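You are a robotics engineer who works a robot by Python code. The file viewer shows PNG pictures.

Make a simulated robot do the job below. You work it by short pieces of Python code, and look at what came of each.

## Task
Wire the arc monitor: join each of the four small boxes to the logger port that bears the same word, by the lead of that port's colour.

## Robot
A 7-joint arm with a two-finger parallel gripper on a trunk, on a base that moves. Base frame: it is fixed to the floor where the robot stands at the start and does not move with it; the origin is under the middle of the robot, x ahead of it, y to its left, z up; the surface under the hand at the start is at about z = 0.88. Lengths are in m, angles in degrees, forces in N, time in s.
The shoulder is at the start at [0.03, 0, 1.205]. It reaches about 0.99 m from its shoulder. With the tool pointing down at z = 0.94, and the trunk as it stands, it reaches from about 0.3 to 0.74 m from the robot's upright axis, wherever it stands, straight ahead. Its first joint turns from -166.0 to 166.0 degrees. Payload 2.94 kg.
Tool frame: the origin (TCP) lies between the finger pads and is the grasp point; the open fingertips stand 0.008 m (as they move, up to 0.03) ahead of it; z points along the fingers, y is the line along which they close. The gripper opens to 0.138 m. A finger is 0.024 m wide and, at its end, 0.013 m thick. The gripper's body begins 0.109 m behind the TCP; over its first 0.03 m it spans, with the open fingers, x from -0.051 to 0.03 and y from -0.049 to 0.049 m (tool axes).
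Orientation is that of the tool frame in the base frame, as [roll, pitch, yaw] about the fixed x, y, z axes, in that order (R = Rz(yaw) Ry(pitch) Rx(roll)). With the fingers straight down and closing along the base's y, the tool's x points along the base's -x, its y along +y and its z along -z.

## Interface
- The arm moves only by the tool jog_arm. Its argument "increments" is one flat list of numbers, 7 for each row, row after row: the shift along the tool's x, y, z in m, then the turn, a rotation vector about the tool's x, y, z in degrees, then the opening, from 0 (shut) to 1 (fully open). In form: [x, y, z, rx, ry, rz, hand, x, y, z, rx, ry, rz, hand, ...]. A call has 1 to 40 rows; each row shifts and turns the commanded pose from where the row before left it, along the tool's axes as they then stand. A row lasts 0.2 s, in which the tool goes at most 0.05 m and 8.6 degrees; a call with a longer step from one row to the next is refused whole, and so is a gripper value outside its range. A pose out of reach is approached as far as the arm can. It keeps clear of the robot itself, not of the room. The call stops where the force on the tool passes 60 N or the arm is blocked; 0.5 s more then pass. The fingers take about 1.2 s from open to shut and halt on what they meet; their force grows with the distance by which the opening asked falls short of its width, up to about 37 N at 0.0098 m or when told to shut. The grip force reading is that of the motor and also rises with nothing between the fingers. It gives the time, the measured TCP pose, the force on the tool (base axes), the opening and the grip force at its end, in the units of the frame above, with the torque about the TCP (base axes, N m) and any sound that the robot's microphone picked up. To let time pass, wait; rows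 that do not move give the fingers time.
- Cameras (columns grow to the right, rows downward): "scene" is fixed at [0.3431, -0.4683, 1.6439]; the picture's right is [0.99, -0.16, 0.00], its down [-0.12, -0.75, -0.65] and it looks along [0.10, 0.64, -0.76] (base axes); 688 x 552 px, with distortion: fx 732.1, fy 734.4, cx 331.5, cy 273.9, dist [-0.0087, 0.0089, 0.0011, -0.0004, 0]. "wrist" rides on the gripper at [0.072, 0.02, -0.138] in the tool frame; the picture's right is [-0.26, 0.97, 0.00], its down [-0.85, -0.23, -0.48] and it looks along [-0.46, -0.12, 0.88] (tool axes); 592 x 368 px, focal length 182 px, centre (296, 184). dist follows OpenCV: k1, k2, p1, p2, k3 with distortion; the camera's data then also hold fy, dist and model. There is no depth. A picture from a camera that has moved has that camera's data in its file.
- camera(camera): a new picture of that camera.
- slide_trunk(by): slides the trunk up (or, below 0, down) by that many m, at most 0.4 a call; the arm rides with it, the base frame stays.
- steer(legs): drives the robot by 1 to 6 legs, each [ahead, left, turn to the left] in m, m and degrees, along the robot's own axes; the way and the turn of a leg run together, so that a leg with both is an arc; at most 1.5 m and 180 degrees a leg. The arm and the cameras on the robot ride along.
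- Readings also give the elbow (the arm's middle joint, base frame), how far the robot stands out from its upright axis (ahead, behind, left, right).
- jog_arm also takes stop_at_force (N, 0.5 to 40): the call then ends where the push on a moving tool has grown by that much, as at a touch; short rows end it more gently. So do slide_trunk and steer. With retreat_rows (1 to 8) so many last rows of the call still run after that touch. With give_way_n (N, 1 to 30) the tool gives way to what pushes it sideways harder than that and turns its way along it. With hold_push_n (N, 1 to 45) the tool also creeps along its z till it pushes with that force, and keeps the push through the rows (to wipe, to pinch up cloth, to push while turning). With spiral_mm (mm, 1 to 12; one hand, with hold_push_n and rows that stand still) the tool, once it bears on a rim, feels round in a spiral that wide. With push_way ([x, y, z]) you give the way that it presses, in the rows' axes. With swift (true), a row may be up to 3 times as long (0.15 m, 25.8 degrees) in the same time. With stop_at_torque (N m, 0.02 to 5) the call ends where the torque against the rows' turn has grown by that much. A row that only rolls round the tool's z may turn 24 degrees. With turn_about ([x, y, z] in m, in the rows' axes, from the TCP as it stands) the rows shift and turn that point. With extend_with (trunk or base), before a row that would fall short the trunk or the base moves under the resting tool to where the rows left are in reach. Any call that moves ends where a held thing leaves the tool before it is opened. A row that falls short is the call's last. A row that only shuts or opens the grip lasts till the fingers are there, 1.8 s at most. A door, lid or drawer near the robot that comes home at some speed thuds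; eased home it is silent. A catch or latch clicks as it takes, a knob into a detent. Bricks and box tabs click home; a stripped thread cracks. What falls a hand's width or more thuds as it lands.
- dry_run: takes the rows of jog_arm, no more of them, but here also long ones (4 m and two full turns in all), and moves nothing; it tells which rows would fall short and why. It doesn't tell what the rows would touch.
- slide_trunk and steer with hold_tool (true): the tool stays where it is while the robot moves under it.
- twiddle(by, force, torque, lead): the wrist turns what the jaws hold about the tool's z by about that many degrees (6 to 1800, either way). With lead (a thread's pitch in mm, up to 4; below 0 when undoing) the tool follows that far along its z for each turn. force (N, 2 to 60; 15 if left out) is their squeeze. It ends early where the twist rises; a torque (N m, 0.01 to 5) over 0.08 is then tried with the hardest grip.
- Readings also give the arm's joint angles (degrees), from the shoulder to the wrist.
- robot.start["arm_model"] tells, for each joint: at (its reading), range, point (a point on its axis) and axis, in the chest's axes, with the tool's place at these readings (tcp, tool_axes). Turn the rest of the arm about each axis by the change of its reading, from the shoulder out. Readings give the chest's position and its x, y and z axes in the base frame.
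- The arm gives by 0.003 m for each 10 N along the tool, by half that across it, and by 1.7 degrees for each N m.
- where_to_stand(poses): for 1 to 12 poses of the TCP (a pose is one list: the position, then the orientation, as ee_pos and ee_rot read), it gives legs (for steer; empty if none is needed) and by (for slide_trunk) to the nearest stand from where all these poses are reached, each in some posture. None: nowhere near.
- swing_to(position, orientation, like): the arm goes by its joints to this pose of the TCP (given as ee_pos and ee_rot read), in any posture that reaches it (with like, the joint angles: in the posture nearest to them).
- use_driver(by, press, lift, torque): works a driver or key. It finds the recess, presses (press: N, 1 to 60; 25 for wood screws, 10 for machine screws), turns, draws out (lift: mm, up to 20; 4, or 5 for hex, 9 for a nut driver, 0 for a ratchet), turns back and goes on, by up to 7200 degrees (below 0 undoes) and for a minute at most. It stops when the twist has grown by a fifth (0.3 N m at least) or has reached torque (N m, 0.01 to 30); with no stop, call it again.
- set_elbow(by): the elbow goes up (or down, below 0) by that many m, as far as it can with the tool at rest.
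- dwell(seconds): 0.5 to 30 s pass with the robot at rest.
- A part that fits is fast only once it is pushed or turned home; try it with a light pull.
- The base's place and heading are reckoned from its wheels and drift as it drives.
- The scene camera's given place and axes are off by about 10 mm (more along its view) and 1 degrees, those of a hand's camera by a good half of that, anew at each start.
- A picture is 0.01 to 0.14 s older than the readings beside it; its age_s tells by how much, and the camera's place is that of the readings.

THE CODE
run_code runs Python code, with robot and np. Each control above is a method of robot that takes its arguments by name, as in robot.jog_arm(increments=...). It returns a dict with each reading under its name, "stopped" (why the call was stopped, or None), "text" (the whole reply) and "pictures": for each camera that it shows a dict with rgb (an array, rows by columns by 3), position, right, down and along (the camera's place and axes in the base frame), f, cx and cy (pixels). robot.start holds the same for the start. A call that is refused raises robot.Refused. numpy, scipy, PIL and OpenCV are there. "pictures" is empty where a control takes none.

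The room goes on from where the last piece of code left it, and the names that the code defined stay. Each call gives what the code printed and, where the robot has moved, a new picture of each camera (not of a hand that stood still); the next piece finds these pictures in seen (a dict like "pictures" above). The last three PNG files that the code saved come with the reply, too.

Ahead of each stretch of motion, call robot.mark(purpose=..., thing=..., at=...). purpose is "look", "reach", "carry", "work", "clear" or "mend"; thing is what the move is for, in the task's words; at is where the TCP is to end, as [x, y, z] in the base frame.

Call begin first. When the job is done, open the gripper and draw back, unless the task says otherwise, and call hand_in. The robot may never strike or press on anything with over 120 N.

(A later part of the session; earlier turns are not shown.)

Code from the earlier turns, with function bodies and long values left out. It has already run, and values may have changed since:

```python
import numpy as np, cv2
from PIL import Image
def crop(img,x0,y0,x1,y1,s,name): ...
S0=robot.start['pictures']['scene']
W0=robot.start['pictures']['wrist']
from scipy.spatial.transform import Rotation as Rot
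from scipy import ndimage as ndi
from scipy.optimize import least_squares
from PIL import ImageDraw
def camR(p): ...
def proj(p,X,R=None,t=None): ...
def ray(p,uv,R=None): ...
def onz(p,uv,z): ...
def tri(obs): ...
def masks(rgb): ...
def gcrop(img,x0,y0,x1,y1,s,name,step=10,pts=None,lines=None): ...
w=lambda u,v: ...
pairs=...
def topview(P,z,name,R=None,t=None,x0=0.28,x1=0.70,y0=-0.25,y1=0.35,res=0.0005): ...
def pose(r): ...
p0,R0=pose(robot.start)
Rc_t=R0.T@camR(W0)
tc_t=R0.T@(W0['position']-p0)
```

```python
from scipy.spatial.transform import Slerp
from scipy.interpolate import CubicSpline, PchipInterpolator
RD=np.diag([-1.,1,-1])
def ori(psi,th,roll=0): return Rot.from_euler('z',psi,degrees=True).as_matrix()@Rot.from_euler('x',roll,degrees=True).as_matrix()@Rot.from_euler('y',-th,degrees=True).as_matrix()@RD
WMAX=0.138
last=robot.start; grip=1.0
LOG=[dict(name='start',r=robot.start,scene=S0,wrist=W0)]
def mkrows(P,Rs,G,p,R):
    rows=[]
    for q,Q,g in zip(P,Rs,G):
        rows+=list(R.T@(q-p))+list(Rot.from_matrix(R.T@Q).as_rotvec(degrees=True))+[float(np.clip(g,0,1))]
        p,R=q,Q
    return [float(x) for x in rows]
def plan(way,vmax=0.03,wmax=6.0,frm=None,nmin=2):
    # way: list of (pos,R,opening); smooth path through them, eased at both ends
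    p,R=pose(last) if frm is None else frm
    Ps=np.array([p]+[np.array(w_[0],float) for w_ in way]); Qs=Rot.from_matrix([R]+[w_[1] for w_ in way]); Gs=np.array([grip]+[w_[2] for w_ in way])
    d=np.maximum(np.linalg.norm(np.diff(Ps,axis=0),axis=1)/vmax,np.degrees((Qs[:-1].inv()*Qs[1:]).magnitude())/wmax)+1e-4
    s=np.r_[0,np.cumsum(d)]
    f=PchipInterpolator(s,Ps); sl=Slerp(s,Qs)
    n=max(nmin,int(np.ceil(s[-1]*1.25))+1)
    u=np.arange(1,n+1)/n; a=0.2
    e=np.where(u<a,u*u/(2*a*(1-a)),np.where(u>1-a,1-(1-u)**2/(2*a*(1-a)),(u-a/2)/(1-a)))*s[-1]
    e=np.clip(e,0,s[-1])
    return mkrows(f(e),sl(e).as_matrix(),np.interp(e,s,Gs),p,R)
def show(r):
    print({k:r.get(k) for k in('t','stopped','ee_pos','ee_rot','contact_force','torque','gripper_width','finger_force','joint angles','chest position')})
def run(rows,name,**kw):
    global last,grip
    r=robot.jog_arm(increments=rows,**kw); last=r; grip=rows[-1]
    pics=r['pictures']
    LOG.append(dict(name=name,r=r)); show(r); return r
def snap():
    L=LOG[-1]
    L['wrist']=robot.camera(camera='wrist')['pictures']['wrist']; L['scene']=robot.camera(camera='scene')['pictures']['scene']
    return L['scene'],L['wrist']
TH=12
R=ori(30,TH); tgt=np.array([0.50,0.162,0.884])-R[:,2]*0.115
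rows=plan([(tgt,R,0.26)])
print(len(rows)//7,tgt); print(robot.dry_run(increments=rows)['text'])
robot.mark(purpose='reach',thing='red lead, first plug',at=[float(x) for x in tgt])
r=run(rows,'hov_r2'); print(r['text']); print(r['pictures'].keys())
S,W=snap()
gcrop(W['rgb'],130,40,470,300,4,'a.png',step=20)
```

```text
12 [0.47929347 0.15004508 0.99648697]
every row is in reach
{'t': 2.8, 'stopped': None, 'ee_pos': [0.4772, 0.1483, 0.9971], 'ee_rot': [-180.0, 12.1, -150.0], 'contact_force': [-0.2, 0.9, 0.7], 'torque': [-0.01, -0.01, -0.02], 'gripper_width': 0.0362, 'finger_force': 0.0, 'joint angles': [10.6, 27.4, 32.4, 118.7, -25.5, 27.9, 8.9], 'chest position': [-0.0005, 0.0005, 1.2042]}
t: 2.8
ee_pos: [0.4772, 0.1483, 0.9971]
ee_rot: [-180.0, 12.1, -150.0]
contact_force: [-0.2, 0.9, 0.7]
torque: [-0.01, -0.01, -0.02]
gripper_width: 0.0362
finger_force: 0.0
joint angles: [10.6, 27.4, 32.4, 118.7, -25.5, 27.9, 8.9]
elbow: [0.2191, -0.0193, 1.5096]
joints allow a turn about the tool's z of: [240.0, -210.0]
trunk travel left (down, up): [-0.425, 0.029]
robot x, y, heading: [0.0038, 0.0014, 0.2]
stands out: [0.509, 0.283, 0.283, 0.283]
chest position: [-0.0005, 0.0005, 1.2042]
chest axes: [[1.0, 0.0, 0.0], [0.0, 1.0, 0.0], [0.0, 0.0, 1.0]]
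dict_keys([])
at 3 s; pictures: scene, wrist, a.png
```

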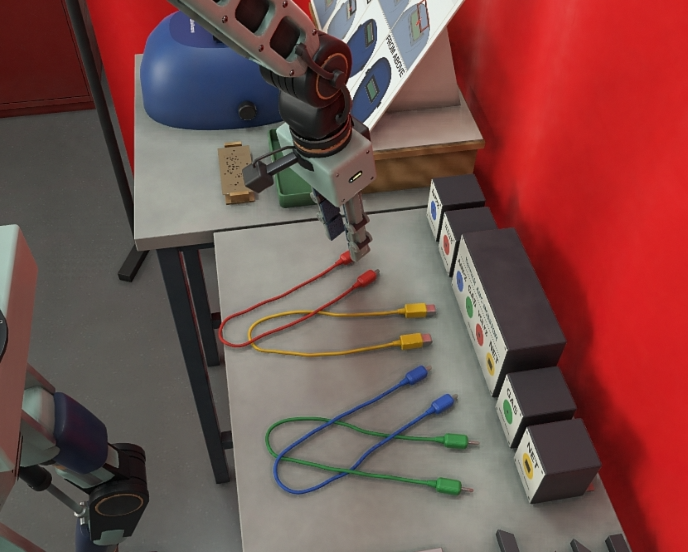

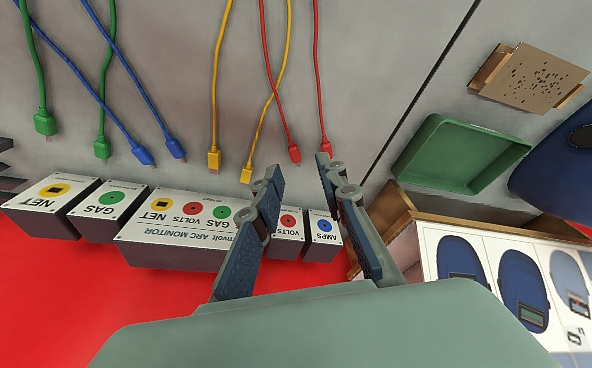

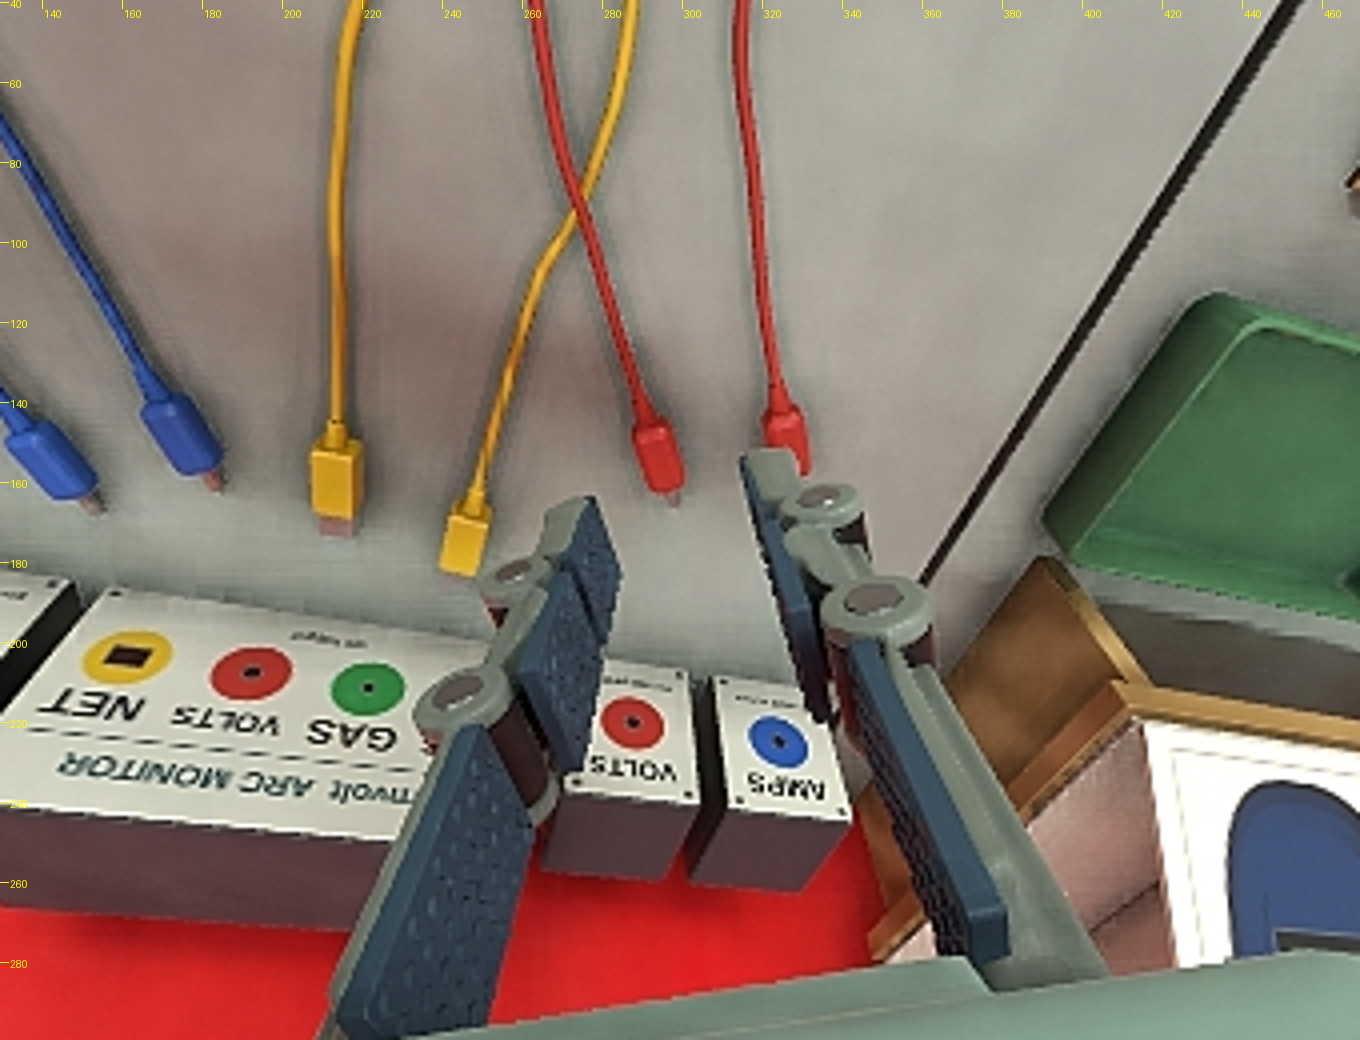

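```python
AM=robot.start['arm_model']
def fk(r):
    q=np.array(r['joint angles'])-np.array(AM['at'])
    p=np.array(AM['tcp'],float); R=np.array(AM['tool_axes'],float).T
    for i in range(6,-1,-1):
        a=np.array(AM['axis'][i],float); a/=np.linalg.norm(a); c=np.array(AM['point'][i])
        Q=Rot.from_rotvec(a*np.radians(q[i])).as_matrix(); p=c+Q@(p-c); R=Q@R
    return p+np.array(r['chest position']),R
for L in LOG:
    p,R=pose(L['r']); pf,Rf=fk(L['r']); W=L['wrist']
    print(L['name'],p,pf.round(4),Rot.from_matrix(Rf).as_euler('xyz',degrees=True).round(2),(R.T@(W['position']-p)).round(4),Rot.from_matrix((R.T@camR(W))@Rc_t.T).as_rotvec(degrees=True).round(2))
rr=robot.camera(camera='wrist'); print({k:v for k,v in rr.items() if k!='pictures'})
print(np.abs(rr['pictures']['wrist']['rgb'].astype(int)-W['rgb']).mean(), rr['pictures']['wrist']['position'],W['position'])
gcrop(W['rgb'],0,160,200,260,7,'a.png',step=10)
gcrop(W['rgb'],250,135,370,250,10,'b.png',step=10)
gcrop(S['rgb'],300,175,400,295,10,'c.png',step=10)
```

```text
start [0.3787 0.1517 1.2384] [0.3775 0.1513 1.2384] [-179.96   -0.   -179.97] [ 0.0726  0.0185 -0.1373] [0. 0. 0.]
hov_r2 [0.4772 0.1483 0.9971] [0.478  0.1493 0.9964] [ 180.     12.11 -149.97] [ 0.0703  0.0201 -0.1374] [-0.05 -0.13 -0.06]
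{'stopped': None, 'text': 'taken', 'taken': ''}
19.788667743830786 [0.3827 0.1169 1.1167] [0.3827 0.1169 1.1167]
at 3 s; pictures: a.png, b.png, c.png
```

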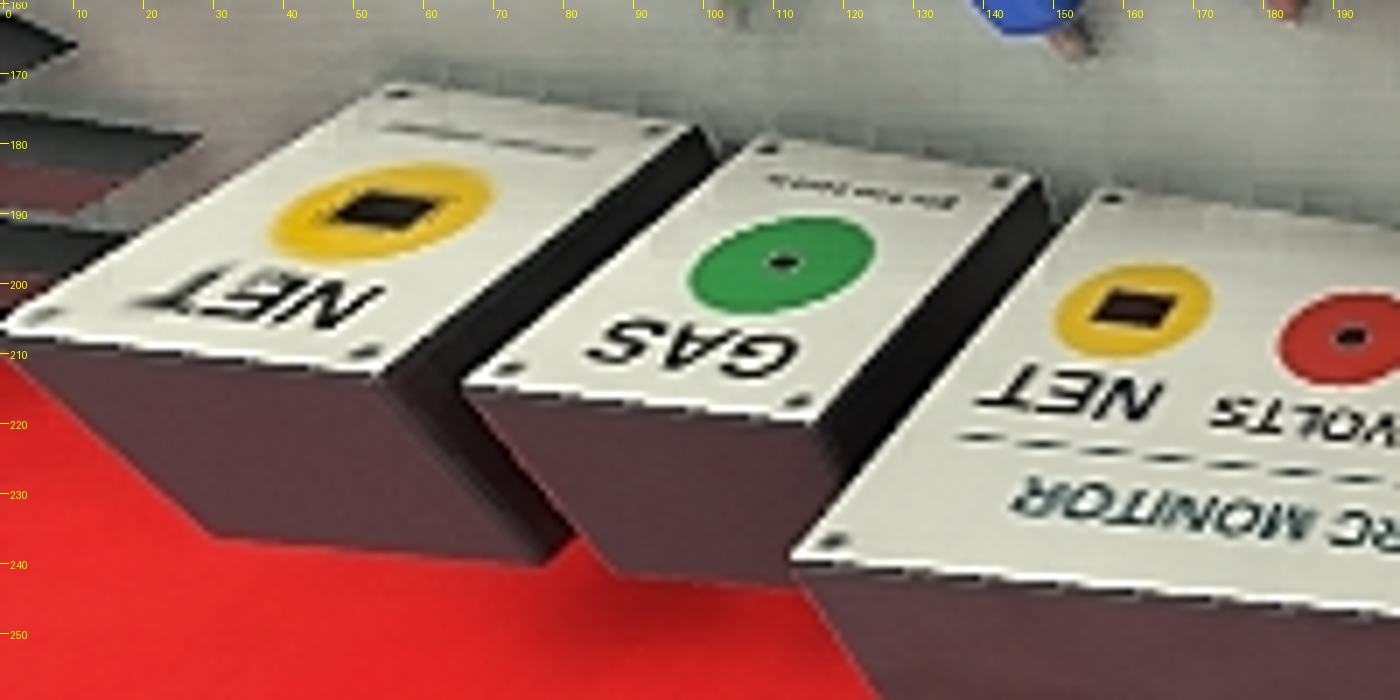

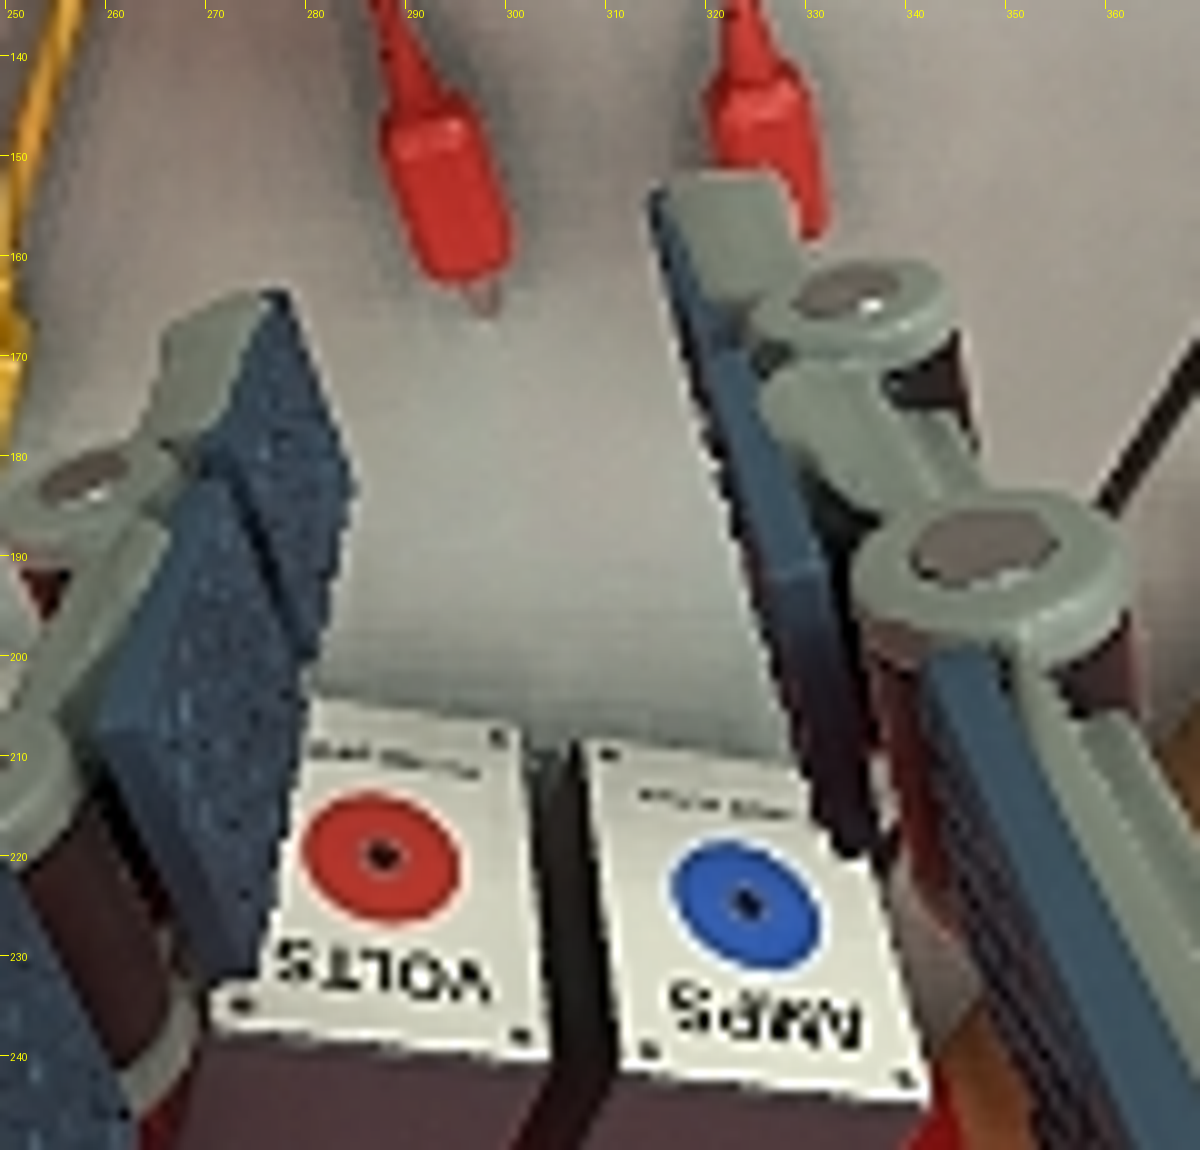

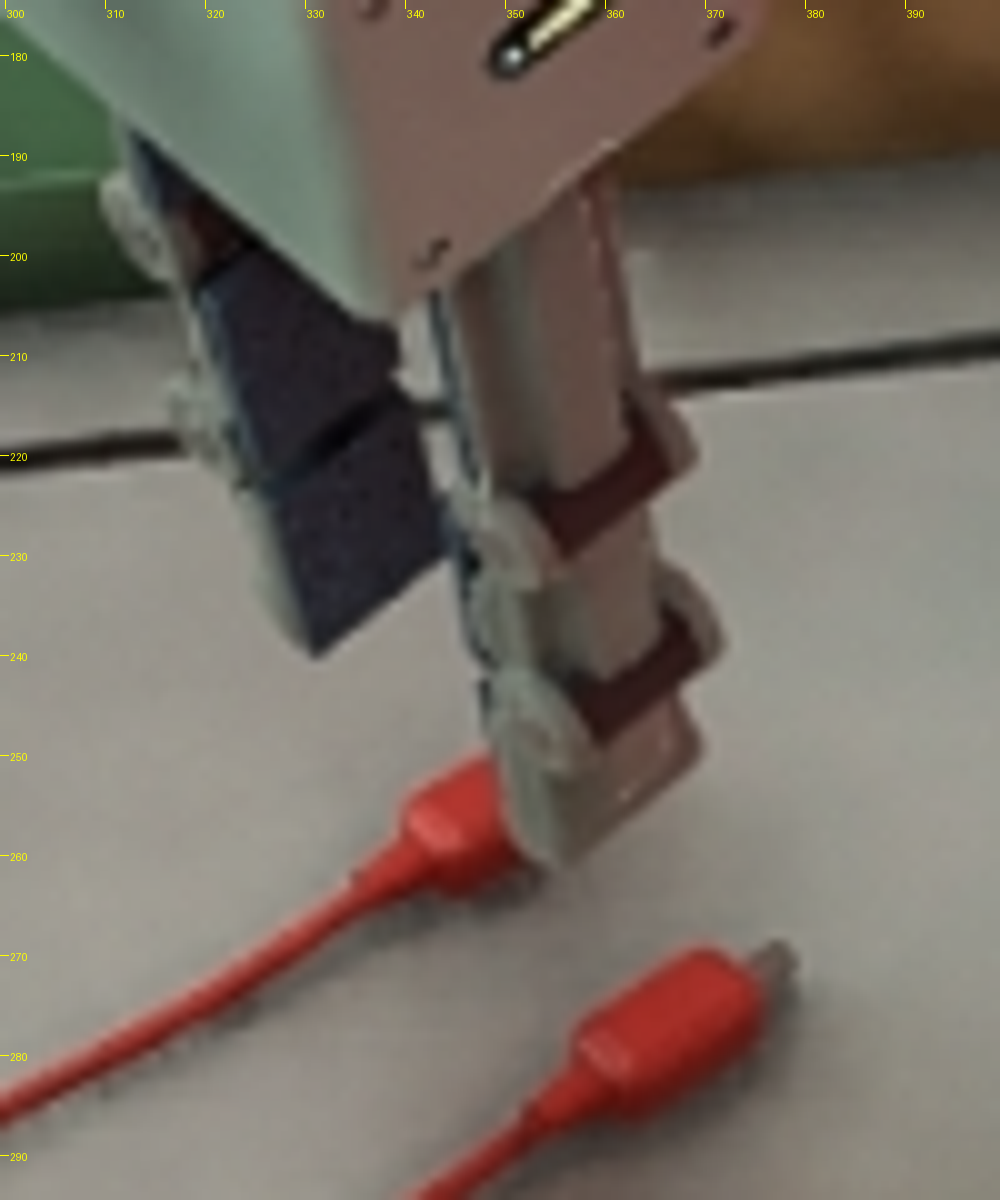

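```python
PORT={k:tri([(S0,pairs[k][0]),(W0,pairs[k][1])])[0] for k in('bAMPS','bVOLTS','lAMPS','lGAS','lVOLTS','lNET','bGAS','bNET')}
PCOL=dict(bAMPS='blue',bVOLTS='red',lAMPS='blue',lGAS='green',lVOLTS='red',lNET='yellow',bGAS='green',bNET='yellow')
def samp(img,uv): 
    uv=np.asarray(uv); return np.stack([ndi.map_coordinates(img[...,c].astype(float),[uv[...,1],uv[...,0]],order=1,mode='nearest') for c in range(3)],-1)
def ringfit(P,uv0,X0,r0=0.0145,full=False):
    # P: picture (with pose), uv0: guess of the centre pixel; the ring lies in a plane x = const through X0
    uv=np.array(uv0,float); t=np.array(P['position'])
    ang=np.linspace(0,2*np.pi,72,endpoint=False); rs=np.linspace(0.009,0.019,51)
    for it in range(4):
        v=ray(P,uv)[0]; C=t+v*np.linalg.norm(X0-t)
        pts=C+np.stack([0*np.outer(ang,rs),np.outer(np.cos(ang),rs),np.outer(np.sin(ang),rs)],-1)
        q=proj(P,pts.reshape(-1,3)).reshape(72,51,2); c=samp(P['rgb'],q)
        cin=np.median(c[:,:10].reshape(-1,3),0); cout=np.median(c[:,-6:].reshape(-1,3),0); d=cin-cout
        a=(c-cout)@d/(d@d); off=np.linalg.norm(c-cout-a[...,None]*d,axis=-1)/np.linalg.norm(d)
        E=[]
        for i in range(72):
            j=np.where((a[i,:-1]>=.5)&(a[i,1:]<.5))[0]
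            if len(j) and a[i,:8].mean()>.7 and a[i,:8].mean()<1.3 and a[i,j[0]:].min()<.25 and off[i,:min(j[0]+8,51)].max()<.25:
                j=j[0]; r=rs[j]+(rs[1]-rs[0])*(a[i,j]-.5)/(a[i,j]-a[i,j+1]); E.append((r*np.cos(ang[i]),r*np.sin(ang[i])))
        E=np.array(E)
        if len(E)<20: return None
        s=least_squares(lambda x:np.hypot(E[:,0]-x[0],E[:,1]-x[1])-x[2],[0,0,r0],loss='soft_l1',f_scale=0.0003)
        uv=proj(P,C+[0,s.x[0],s.x[1]])[0]
    return uv,s.x[2],len(E),np.median(np.abs(s.fun))
OBS=[]  # (log index, camera, name, uv, sigma)
g1={'bNET':(54.3,189.4),'bGAS':(111.3,197),'lNET':(161.5,203.6),'lVOLTS':(192.4,207.6),'lGAS':(221.4,211.4),'bVOLTS':(287.7,220.1),'bAMPS':(324.2,224.9)}
for k in PORT:
    for i,cam,uv in((0,'scene',pairs[k][0]),(0,'wrist',pairs[k][1]),(1,'wrist',g1.get(k))):
        if uv is None: continue
        o=ringfit(LOG[i][cam],uv,PORT[k]); print(k,i,cam,np.round(uv,1),None if o is None else (o[0].round(2),round(o[1],4),o[2],round(o[3],5)))
        OBS.append((i,cam,k,o[0] if o is not None else np.array(uv),0.15 if (o is not None and o[2]>50) else 0.35))
gcrop(W0['rgb'],120,140,520,290,3.5,'a.png',step=20)
gcrop(LOG[1]['wrist']['rgb'],20,100,280,230,5.5,'b.png',step=10)
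Image.fromarray(rr['pictures']['wrist']['rgb']).save('c.png')
```

```text
bAMPS 0 scene [433.2 210.2] (array([433.03, 210.1 ]), np.float64(0.0137), 72, np.float64(0.0003))
bAMPS 0 wrist [350.2 195.8] (array([350.2 , 195.94]), np.float64(0.0134), 72, np.float64(0.00027))
bAMPS 1 wrist [324.2 224.9] (array([324.19, 224.94]), np.float64(0.0135), 64, np.float64(0.00016))
bVOLTS 0 scene [445.9 244.6] (array([445.85, 244.62]), np.float64(0.0138), 71, np.float64(0.00021))
bVOLTS 0 wrist [327.8 200.7] (array([327.69, 200.9 ]), np.float64(0.0134), 72, np.float64(0.00043))
bVOLTS 1 wrist [287.7 220.1] (array([287.69, 220.18]), np.float64(0.0135), 72, np.float64(0.00016))
lAMPS 0 scene [458.8 280.3] (array([459.3 , 280.99]), np.float64(0.0139), 70, np.float64(0.00018))
lAMPS 0 wrist [306.8 205.3] (array([306.62, 205.45]), np.float64(0.0137), 72, np.float64(0.00032))
lGAS 0 scene [468.4 306.3] (array([468.85, 306.9 ]), np.float64(0.0139), 72, np.float64(0.00026))
lGAS 0 wrist [292.7 208.3] (array([292.88, 208.47]), np.float64(0.0136), 72, np.float64(0.00027))
lGAS 1 wrist [221.4 211.4] (array([221.71, 211.6 ]), np.float64(0.0134), 72, np.float64(0.0001))
lVOLTS 0 scene [478.7 334.2] (array([479.03, 334.44]), np.float64(0.0139), 72, np.float64(0.00021))
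lVOLTS 0 wrist [279.3 211.2] (array([279.51, 211.41]), np.float64(0.0137), 72, np.float64(0.00032))
lVOLTS 1 wrist [192.4 207.6] (array([192.61, 207.72]), np.float64(0.0134), 72, np.float64(9e-05))
lNET 0 scene [489.5 363.4] (array([489.75, 363.81]), np.float64(0.014), 46, np.float64(0.00022))
lNET 0 wrist [266.3 214. ] (array([266.45, 214.13]), np.float64(0.0138), 47, np.float64(0.00025))
lNET 1 wrist [161.5 203.6] (array([161.7 , 203.66]), np.float64(0.0135), 61, np.float64(6e-05))
bGAS 0 scene [507 411] (array([507.3 , 411.33]), np.float64(0.0141), 72, np.float64(0.00023))
bGAS 0 wrist [247.5 218.3] (array([247.41, 218.41]), np.float64(0.0137), 71, np.float64(0.0003))
bGAS 1 wrist [111.3 197. ] (array([111.69, 197.12]), np.float64(0.0136), 72, np.float64(0.00014))
bNET 0 scene [527.2 465.5] (array([527.34, 465.69]), np.float64(0.0142), 55, np.float64(0.00024))
bNET 0 wrist [228.2 222.5] None
bNET 1 wrist [ 54.3 189.4] (array([ 54.73, 189.65]), np.float64(0.0136), 69, np.float64(0.00012))
at 3 s; pictures: a.png, b.png, c.png
```

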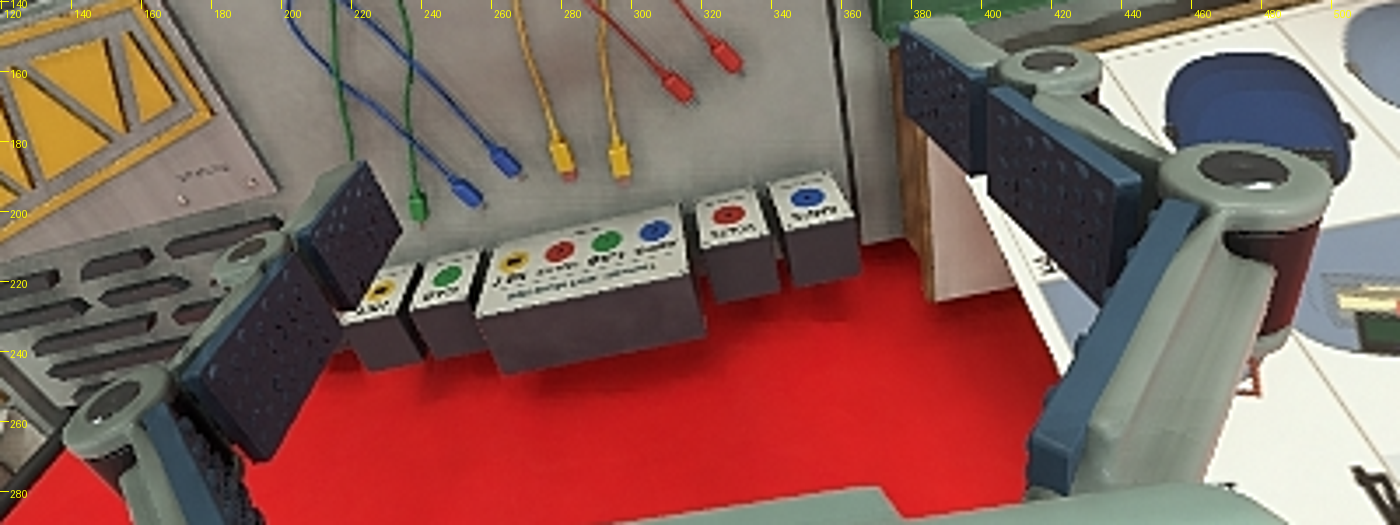

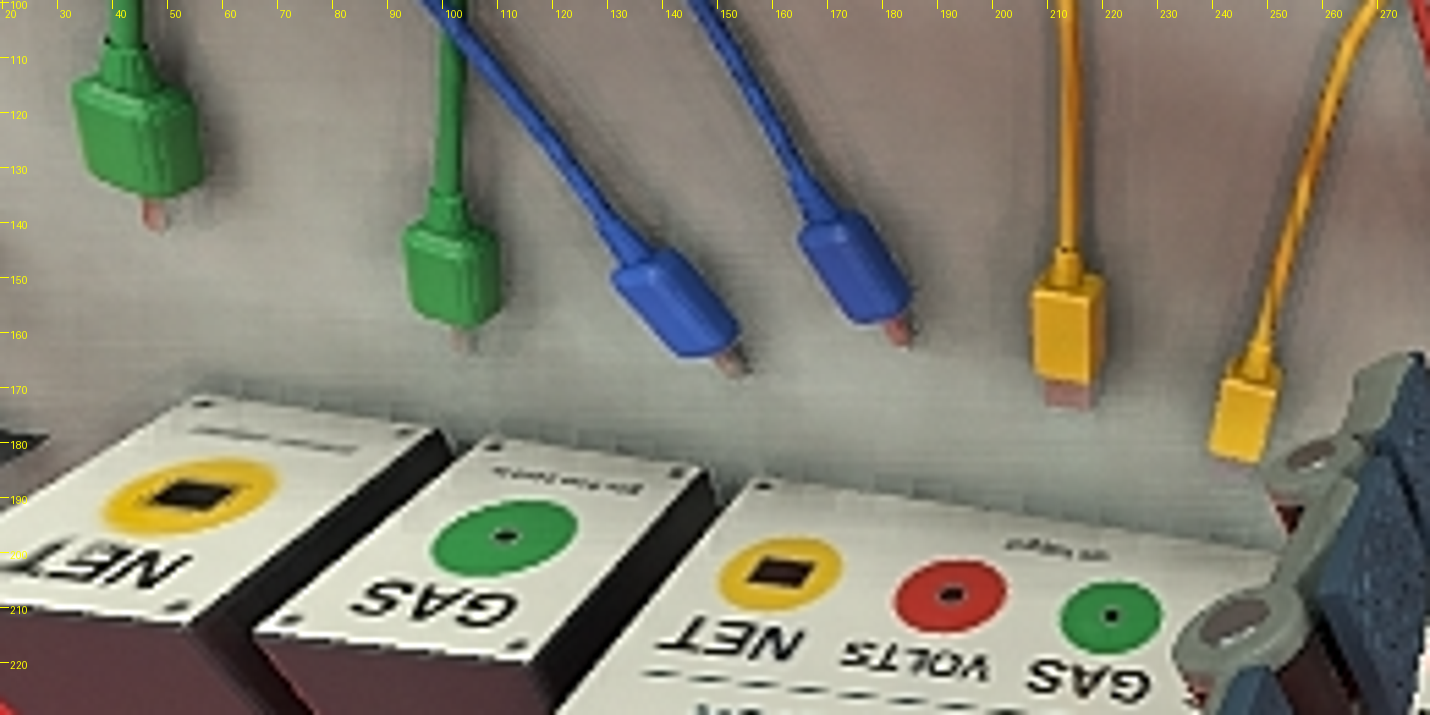

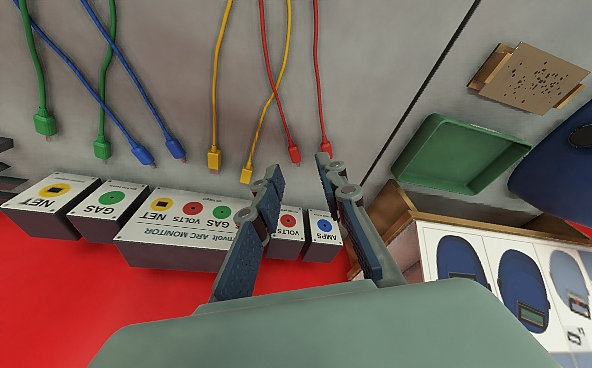

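```python
OFF=np.array([0.0715,0.0195,-0.138])
# nominal camera turn in the tool frame, averaged over what has been read
RCT=Rot.from_matrix([pose(L['r'])[1].T@camR(L['wrist']) for L in LOG]+[fk(L['r'])[1].T@camR(L['wrist']) for L in LOG]).mean().as_matrix()
OFF=np.mean([ (camR(L['wrist'])@RCT.T).T@(L['wrist']['position']-f(L['r'])[0]) for L in LOG for f in(pose,fk)],0); print(OFF, RCT)
def tool(L):
    R=camR(L['wrist'])@RCT.T; return L['wrist']['position']-R@OFF,R
PL0={'r1':[(349,255.5),w(826,456),None],'r2':[(366.3,277.5),w(742,509),(294.2,153.7)],'y1':[(415.2,309.7),w(642,632),(245.8,175)],'y2':[(410.7,340.5),w(544,627),(213.6,159.3)],'b1':[(416,374.5),w(448,639),(175,148)],'b2':[(442,403.2),w(382,690),(142.5,154.7)],'g1':[(455.5,440.5),w(297,712),(101.8,149)],'g2':[(448.3,485.7),None,(44.8,124.3)]}
for k,v in PL0.items():
    for (i,cam),uv in zip(((0,'scene'),(0,'wrist'),(1,'wrist')),v):
        if uv is not None: OBS.append((i,cam,k,np.array(uv),0.5))
# finger features: (log, cam, kind, side, uv, sigma)
FOBS=[(0,'wrist','tipA',1,(376.8,147.5),.7),(0,'wrist','tipB',1,(378,172.5),.7),(0,'wrist','tipA',-1,(223.8,185.5),.7),(0,'wrist','tipB',-1,(234.6,205.5),.7),
(0,'wrist','h1',1,(419.4,157.3),.4),(0,'wrist','h1',-1,(190,211.2),.4),(0,'wrist','h2',1,(475,188.6),.5),(0,'wrist','h2',-1,(152.3,254),.5),
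(1,'wrist','tipA',1,(314.3,153.6),.7),(1,'wrist','tipA',-1,(278,163.3),.7),(1,'wrist','tipB',-1,(285,182.5),.7),
(1,'wrist','h1',1,(334.2,164),.4),(1,'wrist','h1',-1,(257.9,182.3),.4),(1,'wrist','h2',1,(348,189.2),.4),(1,'wrist','h2',-1,(243.5,211.7),.4),
(1,'scene','tipA',1,(331.3,240.3),.7),(1,'scene','h1',-1,(353,248.3),.8)]
def solve(verbose=True):
    global CAL,PTS
    names=sorted({o[2] for o in OBS}); views=sorted({o[0] for o in OBS if o[1]=='wrist'}|{o[0] for o in FOBS})
    fviews=sorted({o[0] for o in FOBS})
    X0=[PTS[n] if 'PTS' in globals() and n in PTS else tri([(LOG[o[0]][o[1]],o[3]) for o in OBS if o[2]==n])[0] for n in names]
    x0=np.r_[np.zeros(13),[.011,.015,.011,.015,.011,.035,.074],[0.03]*len(fviews),np.zeros(6*len(views)),np.ravel(X0)]
    TL={i:tool(LOG[i]) for i in views}
    def unpack(x):
        d=dict(wr=x[0:3],wt=x[3:6],sr=x[6:9],st=x[9:12],df=x[12],fg=x[13:20]); k=20
        d['tip']=dict(zip(fviews,x[k:k+len(fviews)])); k+=len(fviews)
        d['dv']=dict(zip(views,x[k:k+6*len(views)].reshape(-1,6))); k+=6*len(views)
        d['X']=dict(zip(names,x[k:].reshape(-1,3))); return d
    def res(x,det=False):
        d=unpack(x); out=[]; info=[]
        T={i:(TL[i][0]+d['dv'][i][3:],Rot.from_rotvec(d['dv'][i][:3]).as_matrix()@TL[i][1]) for i in views}
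        Rw=Rot.from_rotvec(d['wr']).as_matrix()@RCT; Rs=Rot.from_rotvec(d['sr']).as_matrix()@camR(S0); ts=S0['position']+d['st']
        Wn=dict(W0); Wn['f']=W0['f']*(1+d['df'])
        def pj(i,cam,X):
            if cam=='scene': return proj(S0,X,Rs,ts)[0]
            p,R=T[i]; return proj(Wn,X,R@Rw,p+R@(OFF+d['wt']))[0]
        for i,cam,n,uv,s in OBS:
            e=pj(i,cam,d['X'][n])-uv; out+=list(e/s); info.append((i,cam,n,e))
        xa,x1,y1,x2,y2,z1,z2=d['fg']
        for i,cam,kind,sd,uv,s in FOBS:
            hw=LOG[i]['r']['gripper_width']/2; zt=d['tip'][i]
            q={'tipA':(xa,sd*hw,zt),'tipB':(-xa,sd*hw,zt),'h1':(x1,sd*(hw+y1),zt-z1),'h2':(x2,sd*(hw+y2),zt-z2)}[kind]
            p,R=T[i]; e=pj(i,cam,p+R@np.array(q))-uv; out+=list(e/s); info.append((i,cam,kind+str(sd),e))
        out+=list(d['wr']/np.radians(.6))+list(d['wt']/.004)+list(d['sr']/np.radians(1))+list(d['st']/.012)+[d['df']/.002,(xa-.0115)/.0007,(d['tip'][0]-.008)/.001]
        for i in views: out+=list(d['dv'][i][:3]/np.radians(.05))+list(d['dv'][i][3:]/.0003)
        PP=np.array([d['X'][k] for k in PORT]); out+=list((PP[:,2]-PP[:,2].mean())/.0003)
        return (np.array(out),info) if det else np.array(out)
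    s=least_squares(res,x0,x_scale=0.001,loss='soft_l1',f_scale=2.); CAL=unpack(s.x); PTS=dict(CAL['X'])
    sd=unpack(np.sqrt(np.diag(np.linalg.inv(s.jac.T@s.jac))))
    if verbose:
        print('cost',round(s.cost,1),'n',len(s.fun)-len(x0))
        for k in('wr','sr'): print(k,np.degrees(CAL[k]).round(2),np.degrees(sd[k]).round(2))
        for k in('wt','st','fg','df'): print(k,np.round(CAL[k]*1e3,1),np.round(sd[k]*1e3,1))
        print('tip',{k:round(v*1e3,1) for k,v in CAL['tip'].items()},{k:round(v*1e3,1) for k,v in sd['tip'].items()})
        print('dv',{k:(np.degrees(v[:3]).round(2).tolist(),(v[3:]*1e3).round(1).tolist()) for k,v in CAL['dv'].items()})
        for n in names: print(n,(PTS[n]*1e3).round(1),(sd['X'][n]*1e3).round(1))
        print([(i,c,n,e.round(1).tolist()) for i,c,n,e in res(s.x,True)[1] if np.abs(e).max()>.6])
def cam(L,which):
    P=dict(L[which])
    if which=='scene':
        R=Rot.from_rotvec(CAL['sr']).as_matrix()@camR(S0); t=S0['position']+CAL['st']
    else:
        p,Q=tool(L); R=Q@Rot.from_rotvec(CAL['wr']).as_matrix()@RCT; t=p+Q@(OFF+CAL['wt']); P['f']=W0['f']*(1+CAL['df'])
    P.update(position=t,right=R[:,0],down=R[:,1],along=R[:,2]); return P
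solve()
```

```text
[ 0.07141857  0.01924934 -0.13757587] [[-0.26152668 -0.84832939 -0.46037054]
 [ 0.96519532 -0.23052084 -0.12352381]
 [-0.00133612 -0.47665227  0.87909091]]
cost 12.1 n 77
wr [ 0.85 -0.11  0.18] [0.1  0.11 0.1 ]
sr [-0.34 -0.96 -0.6 ] [0.21 0.32 0.14]
wt [ 1.3 -0.2 -0.8] [0.5 0.3 1.2]
st [ 1.2 -1.  14. ] [4.6 2.9 5. ]
fg [11.6 12.6 13.9 12.6 15.2 35.4 75.1] [0.3 0.5 0.3 0.5 0.3 0.8 0.7]
df 0.3 1.9
tip {0: np.float64(7.6), 1: np.float64(29.6)} {0: np.float64(1.0), 1: np.float64(1.0)}
dv {0: ([0.04, -0.03, 0.02], [0.2, 0.2, -0.0]), 1: ([-0.04, 0.01, -0.01], [-0.2, -0.2, 0.0])}
b1 [543.4  -4.2 887.1] [1.1 0.9 1.7]
b2 [564.5 -48.7 887.4] [1.1 1.  1.6]
bAMPS [627.  243.  917.7] [1.1 0.8 1.4]
bGAS [627.9 -87.3 917.6] [1.2 1.1 1.4]
bNET [ 628.1 -155.   917.4] [1.3 1.4 1.4]
bVOLTS [627.3 175.2 917.6] [1.1 0.7 1.4]
g1 [567.3 -98.7 886.8] [1.1 1.2 1.6]
g2 [ 544.5 -150.5  886.5] [1.1 1.4 1.6]
lAMPS [627.5 109.4 917.5] [1.1 0.7 1.4]
lGAS [627.5  65.6 917.7] [1.1 0.7 1.4]
lNET [627.6 -21.8 917.6] [1.2 0.9 1.4]
lVOLTS [627.6  21.9 917.7] [1.1 0.8 1.4]
r1 [497.5 202.7 886.7] [1.1 1.6 2.5]
r2 [513.4 158.6 887.4] [1.1 0.9 2. ]
y1 [566.9  93.9 888.1] [1.2 0.8 1.8]
y2 [549.2  46.4 887.9] [1.1 0.8 1.7]
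[(0, 'wrist', 'h2-1', [-0.6, -0.1])]
at 3 s; pictures: none, as the robot has not moved
```

```python
from scipy.spatial import ConvexHull
_ph=np.random.default_rng(0).normal(size=(400,3)); _ph/=np.linalg.norm(_ph,axis=1)[:,None]
def plugR(yaw,pitch=0,roll=0): return Rot.from_euler('xyz',[roll,-pitch,yaw],degrees=True).as_matrix()  # pitch>0: nose up
CORN=np.array([[a,b,c] for a in(-1,1) for b in(-1,1) for c in(-1,1)],float)
def support(P,C,Rp,dim,n):
    L,Wd,H,r=dim
    V=C+(CORN*(np.array([L,Wd,H])/2-r))@Rp.T; q=proj(P,V)
    J=np.stack([(proj(P,V+1e-4*e)-q)/1e-4 for e in np.eye(3)],-1)  # 8x2x3
    g=np.einsum('nk,vkj->nvj',n,J); h=n@q.T+r*np.linalg.norm(g,axis=-1)
    return h.max(1)
def outline(P,C,Rp,dim):
    L,Wd,H,r=dim
    V=(np.sign(_ph)*(np.array([L,Wd,H])/2-r)+r*_ph); q=proj(P,C+V@Rp.T); h=ConvexHull(q); q=q[h.vertices]
    q=np.r_[q,q[:1]]; s=np.r_[0,np.cumsum(np.linalg.norm(np.diff(q,axis=0),axis=1))]; u=np.linspace(0,s[-1],60,endpoint=False)
    f=lambda u:np.c_[np.interp(u%s[-1],s,q[:,0]),np.interp(u%s[-1],s,q[:,1])]
    t=f(u+.2)-f(u-.2); t/=np.linalg.norm(t,axis=1)[:,None]; n=np.c_[t[:,1],-t[:,0]]; p=f(u)
    if np.mean(np.sum((p-p.mean(0))*n,1))<0: n=-n
    return p,n
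def chroma(c,col):
    R_,G_,B_=c[...,0],c[...,1],c[...,2]
    return {'red':R_-(G_+B_)/2,'green':G_-(R_+B_)/2,'blue':B_-(R_+G_)/2,'yellow':(R_+G_)/2-B_}[col]
def edges(P,C,Rp,dim,col):
    p,n=outline(P,C,Rp,dim); ts=np.linspace(-3,3,31); q=p[:,None]+ts[None,:,None]*n[:,None]
    c=samp(P['rgb'],q); a=chroma(c,col); E=[];N=[]
    bt=proj(P,C+np.outer(np.linspace(-dim[0]/2,-dim[0]/2-.02,20),Rp[:,0])); sc=P['f']/np.linalg.norm(C-P['position'])
    for i in range(len(p)):
        ain=a[i,2:9].mean(); aout=a[i,-4:].mean()
        if ain-aout<22 or aout>0.4*ain or c[i,-4:].mean()<45: continue
        if np.linalg.norm(bt-p[i],axis=1).min()<0.0048*sc: continue
        m=(ain+aout)/2; j=np.where((a[i,:-1]>=m)&(a[i,1:]<m))[0]
        if len(j): j=j[-1]; E.append(p[i]+n[i]*(ts[j]+.2*(a[i,j]-m)/(a[i,j]-a[i,j+1]))); N.append(n[i])
    return np.array(E).reshape(-1,2),np.array(N).reshape(-1,2)
COL={'r':'red','g':'green','b':'blue','y':'yellow'}
DIM={'r':[.026,.015,.013,.003],'b':[.026,.015,.013,.003],'g':[.026,.015,.013,.003],'y':[.028,.016,.014,.001]}
PLUG={k:np.r_[PTS[k],h] for k,h in dict(r1=29,r2=30,y1=0,y2=2,b1=22,b2=22,g1=-12,g2=-18).items()}
for ty in 'rbgy':
    ks=[ty+'1',ty+'2']; x=np.r_[DIM[ty],PLUG[ks[0]],PLUG[ks[1]]]
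    for it in range(4):
        D=[]
        for j,k in enumerate(ks):
            for (i,cm),uv in zip(((0,'scene'),(0,'wrist'),(1,'wrist')),PL0[k]):
                if uv is None: continue
                P=cam(LOG[i],cm); q=x[4+4*j:8+4*j]; D.append((j,P)+edges(P,q[:3],plugR(q[3]),x[:4],COL[ty]))
        def f(x): return np.concatenate([support(P,x[4+4*j:7+4*j],plugR(x[7+4*j]),x[:4],N)-np.sum(E*N,1) for j,P,E,N in D]+[[(x[3]-DIM[ty][3])*300]])
        s=least_squares(f,x,x_scale=[.001]*4+[.001,.001,.001,2]*2,loss='soft_l1',f_scale=.3); x=s.x
    DIM[ty]=x[:4]; PLUG[ks[0]]=x[4:8]; PLUG[ks[1]]=x[8:12]
    print(ty,(x[:4]*1e3).round(1),x[4:8].round(4),x[8:].round(4),np.std(s.fun).round(2),[len(d[2]) for d in D])
def overlay(P,keys,box,s,name):
    Ls=[]
    for k in keys:
        q=PLUG[k]; Rp=plugR(*q[3:]); o=outline(P,q[:3],Rp,DIM[k[0]])[0]; Ls.append(np.r_[o,o[:1]]); Ls.append(proj(P,q[:3]+np.outer([-.03,.03],Rp[:,0])))
    return gcrop(P['rgb'],*box,s,name,lines=Ls)
overlay(cam(LOG[0],'scene'),PLUG,(325,235,485,505),5,'a.png'); overlay(cam(LOG[1],'wrist'),PLUG,(125,120,345,195),6.5,'b.png')
```

```text
r [27.8 14.3 15.2  5.6] [ 0.4973  0.2021  0.887  28.137 ] [ 0.5133  0.1587  0.8868 30.436 ] 0.14 [52, 52, 52, 52, 52]
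b [27.6 14.1 14.2  5. ] [ 5.433e-01 -3.900e-03  8.869e-01  2.265e+01] [ 0.5646 -0.0484  0.8873 23.4535] 0.21 [52, 52, 55, 53, 53, 54]
g [26.9 14.  14.   4.5] [  0.5671  -0.0984   0.8865 -13.2654] [  0.5442  -0.1503   0.8859 -19.3474] 0.3 [53, 53, 54, 53, 54]
y [28.1 14.2 15.9  3.6] [ 0.5666  0.094   0.887  -5.6474] [0.549  0.0463 0.8871 1.0535] 0.2 [54, 53, 53, 53, 53, 54]
at 3 s; pictures: a.png, b.png
```

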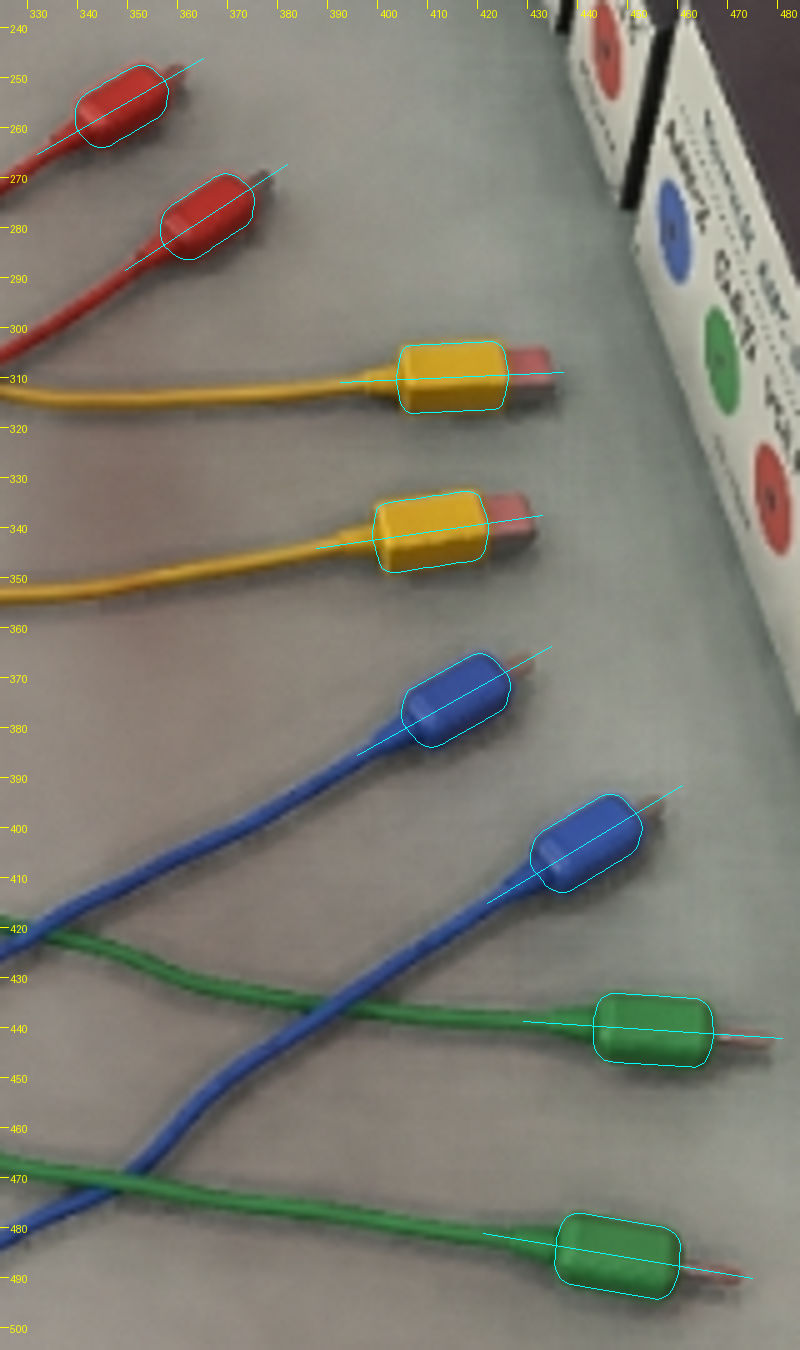

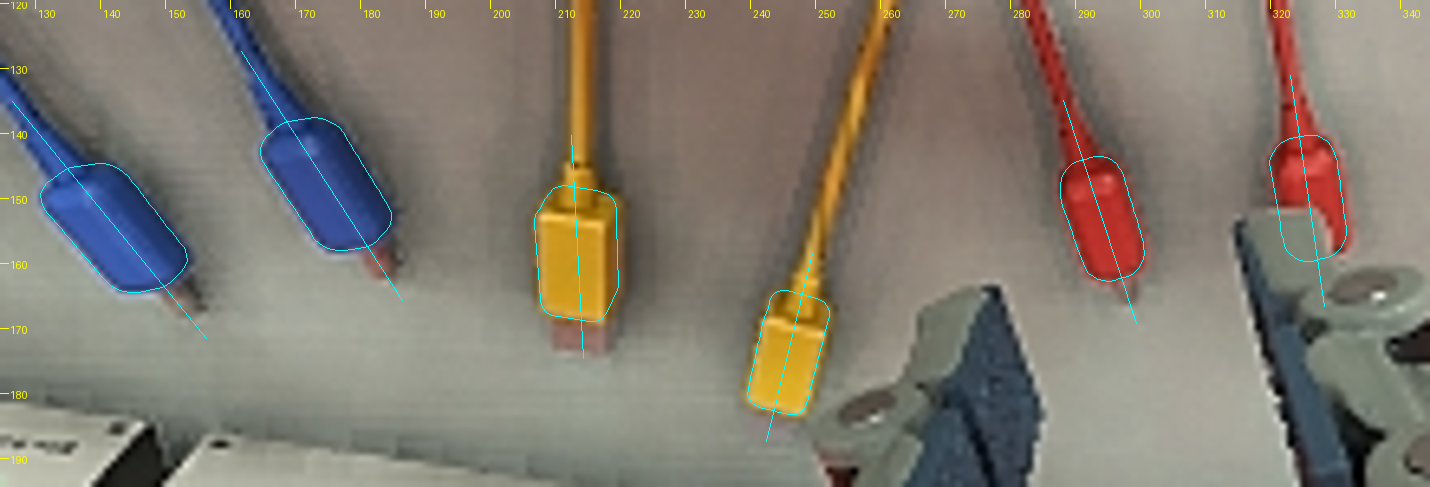

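```python
TH=9; ZT=0.030
def cur():
    L=LOG[-1]
    return tool(L) if 'wrist' in L else pose(L['r'])
def grasp_pose(q,zlow=0.882,back=0.002,th=TH):
    R=ori(q[3],th); h=np.array([np.cos(np.radians(q[3])),np.sin(np.radians(q[3])),0])
    tip=np.array([q[0],q[1],zlow+0.012*np.sin(np.radians(th))])-back*h
    return tip-R[:,2]*ZT,R
def go(way,name,vmax=0.03,wmax=6.0,**kw):
    rows=plan(way,vmax,wmax,frm=cur()); r=run(rows,name,**kw); snap()
    p,R=cur(); print('rows',len(rows)//7,'at',p.round(4),'err mm',((p-way[-1][0])*1e3).round(1),'deg',Rot.from_matrix(R@way[-1][1].T).as_rotvec(degrees=True).round(2)); return r
gp,gR=grasp_pose(PLUG['r2']); print(gp)
robot.mark(purpose='reach',thing='red lead, first plug',at=gp.tolist())
r=go([(gp+[0,0,0.018],gR,0.028/WMAX)],'pre_r2')
L=LOG[-1]; Wc=cam(L,'wrist'); Sc=cam(L,'scene')
overlay(Wc,PLUG,(240,120,360,250),9,'a.png'); overlay(Sc,PLUG,(320,210,420,310),10,'b.png')
```

```text
[0.50748548 0.15528006 0.91350786]
{'t': 4.3, 'stopped': None, 'ee_pos': [0.5073, 0.1537, 0.9324], 'ee_rot': [179.7, 8.9, -149.7], 'contact_force': [0.4, 0.1, 0.7], 'torque': [-0.02, 0.01, 0.0], 'gripper_width': 0.0279, 'finger_force': 0.1, 'joint angles': [4.9, 39.4, 27.0, 110.4, -31.6, 28.1, 12.2], 'chest position': [-0.0005, 0.0004, 1.2037]}
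rows 5 at [0.5061 0.1538 0.9321] err mm [-1.4 -1.4  0.6] deg [ 0.06  0.19 -0.08]
at 4 s; pictures: scene, wrist, a.png, b.png
```

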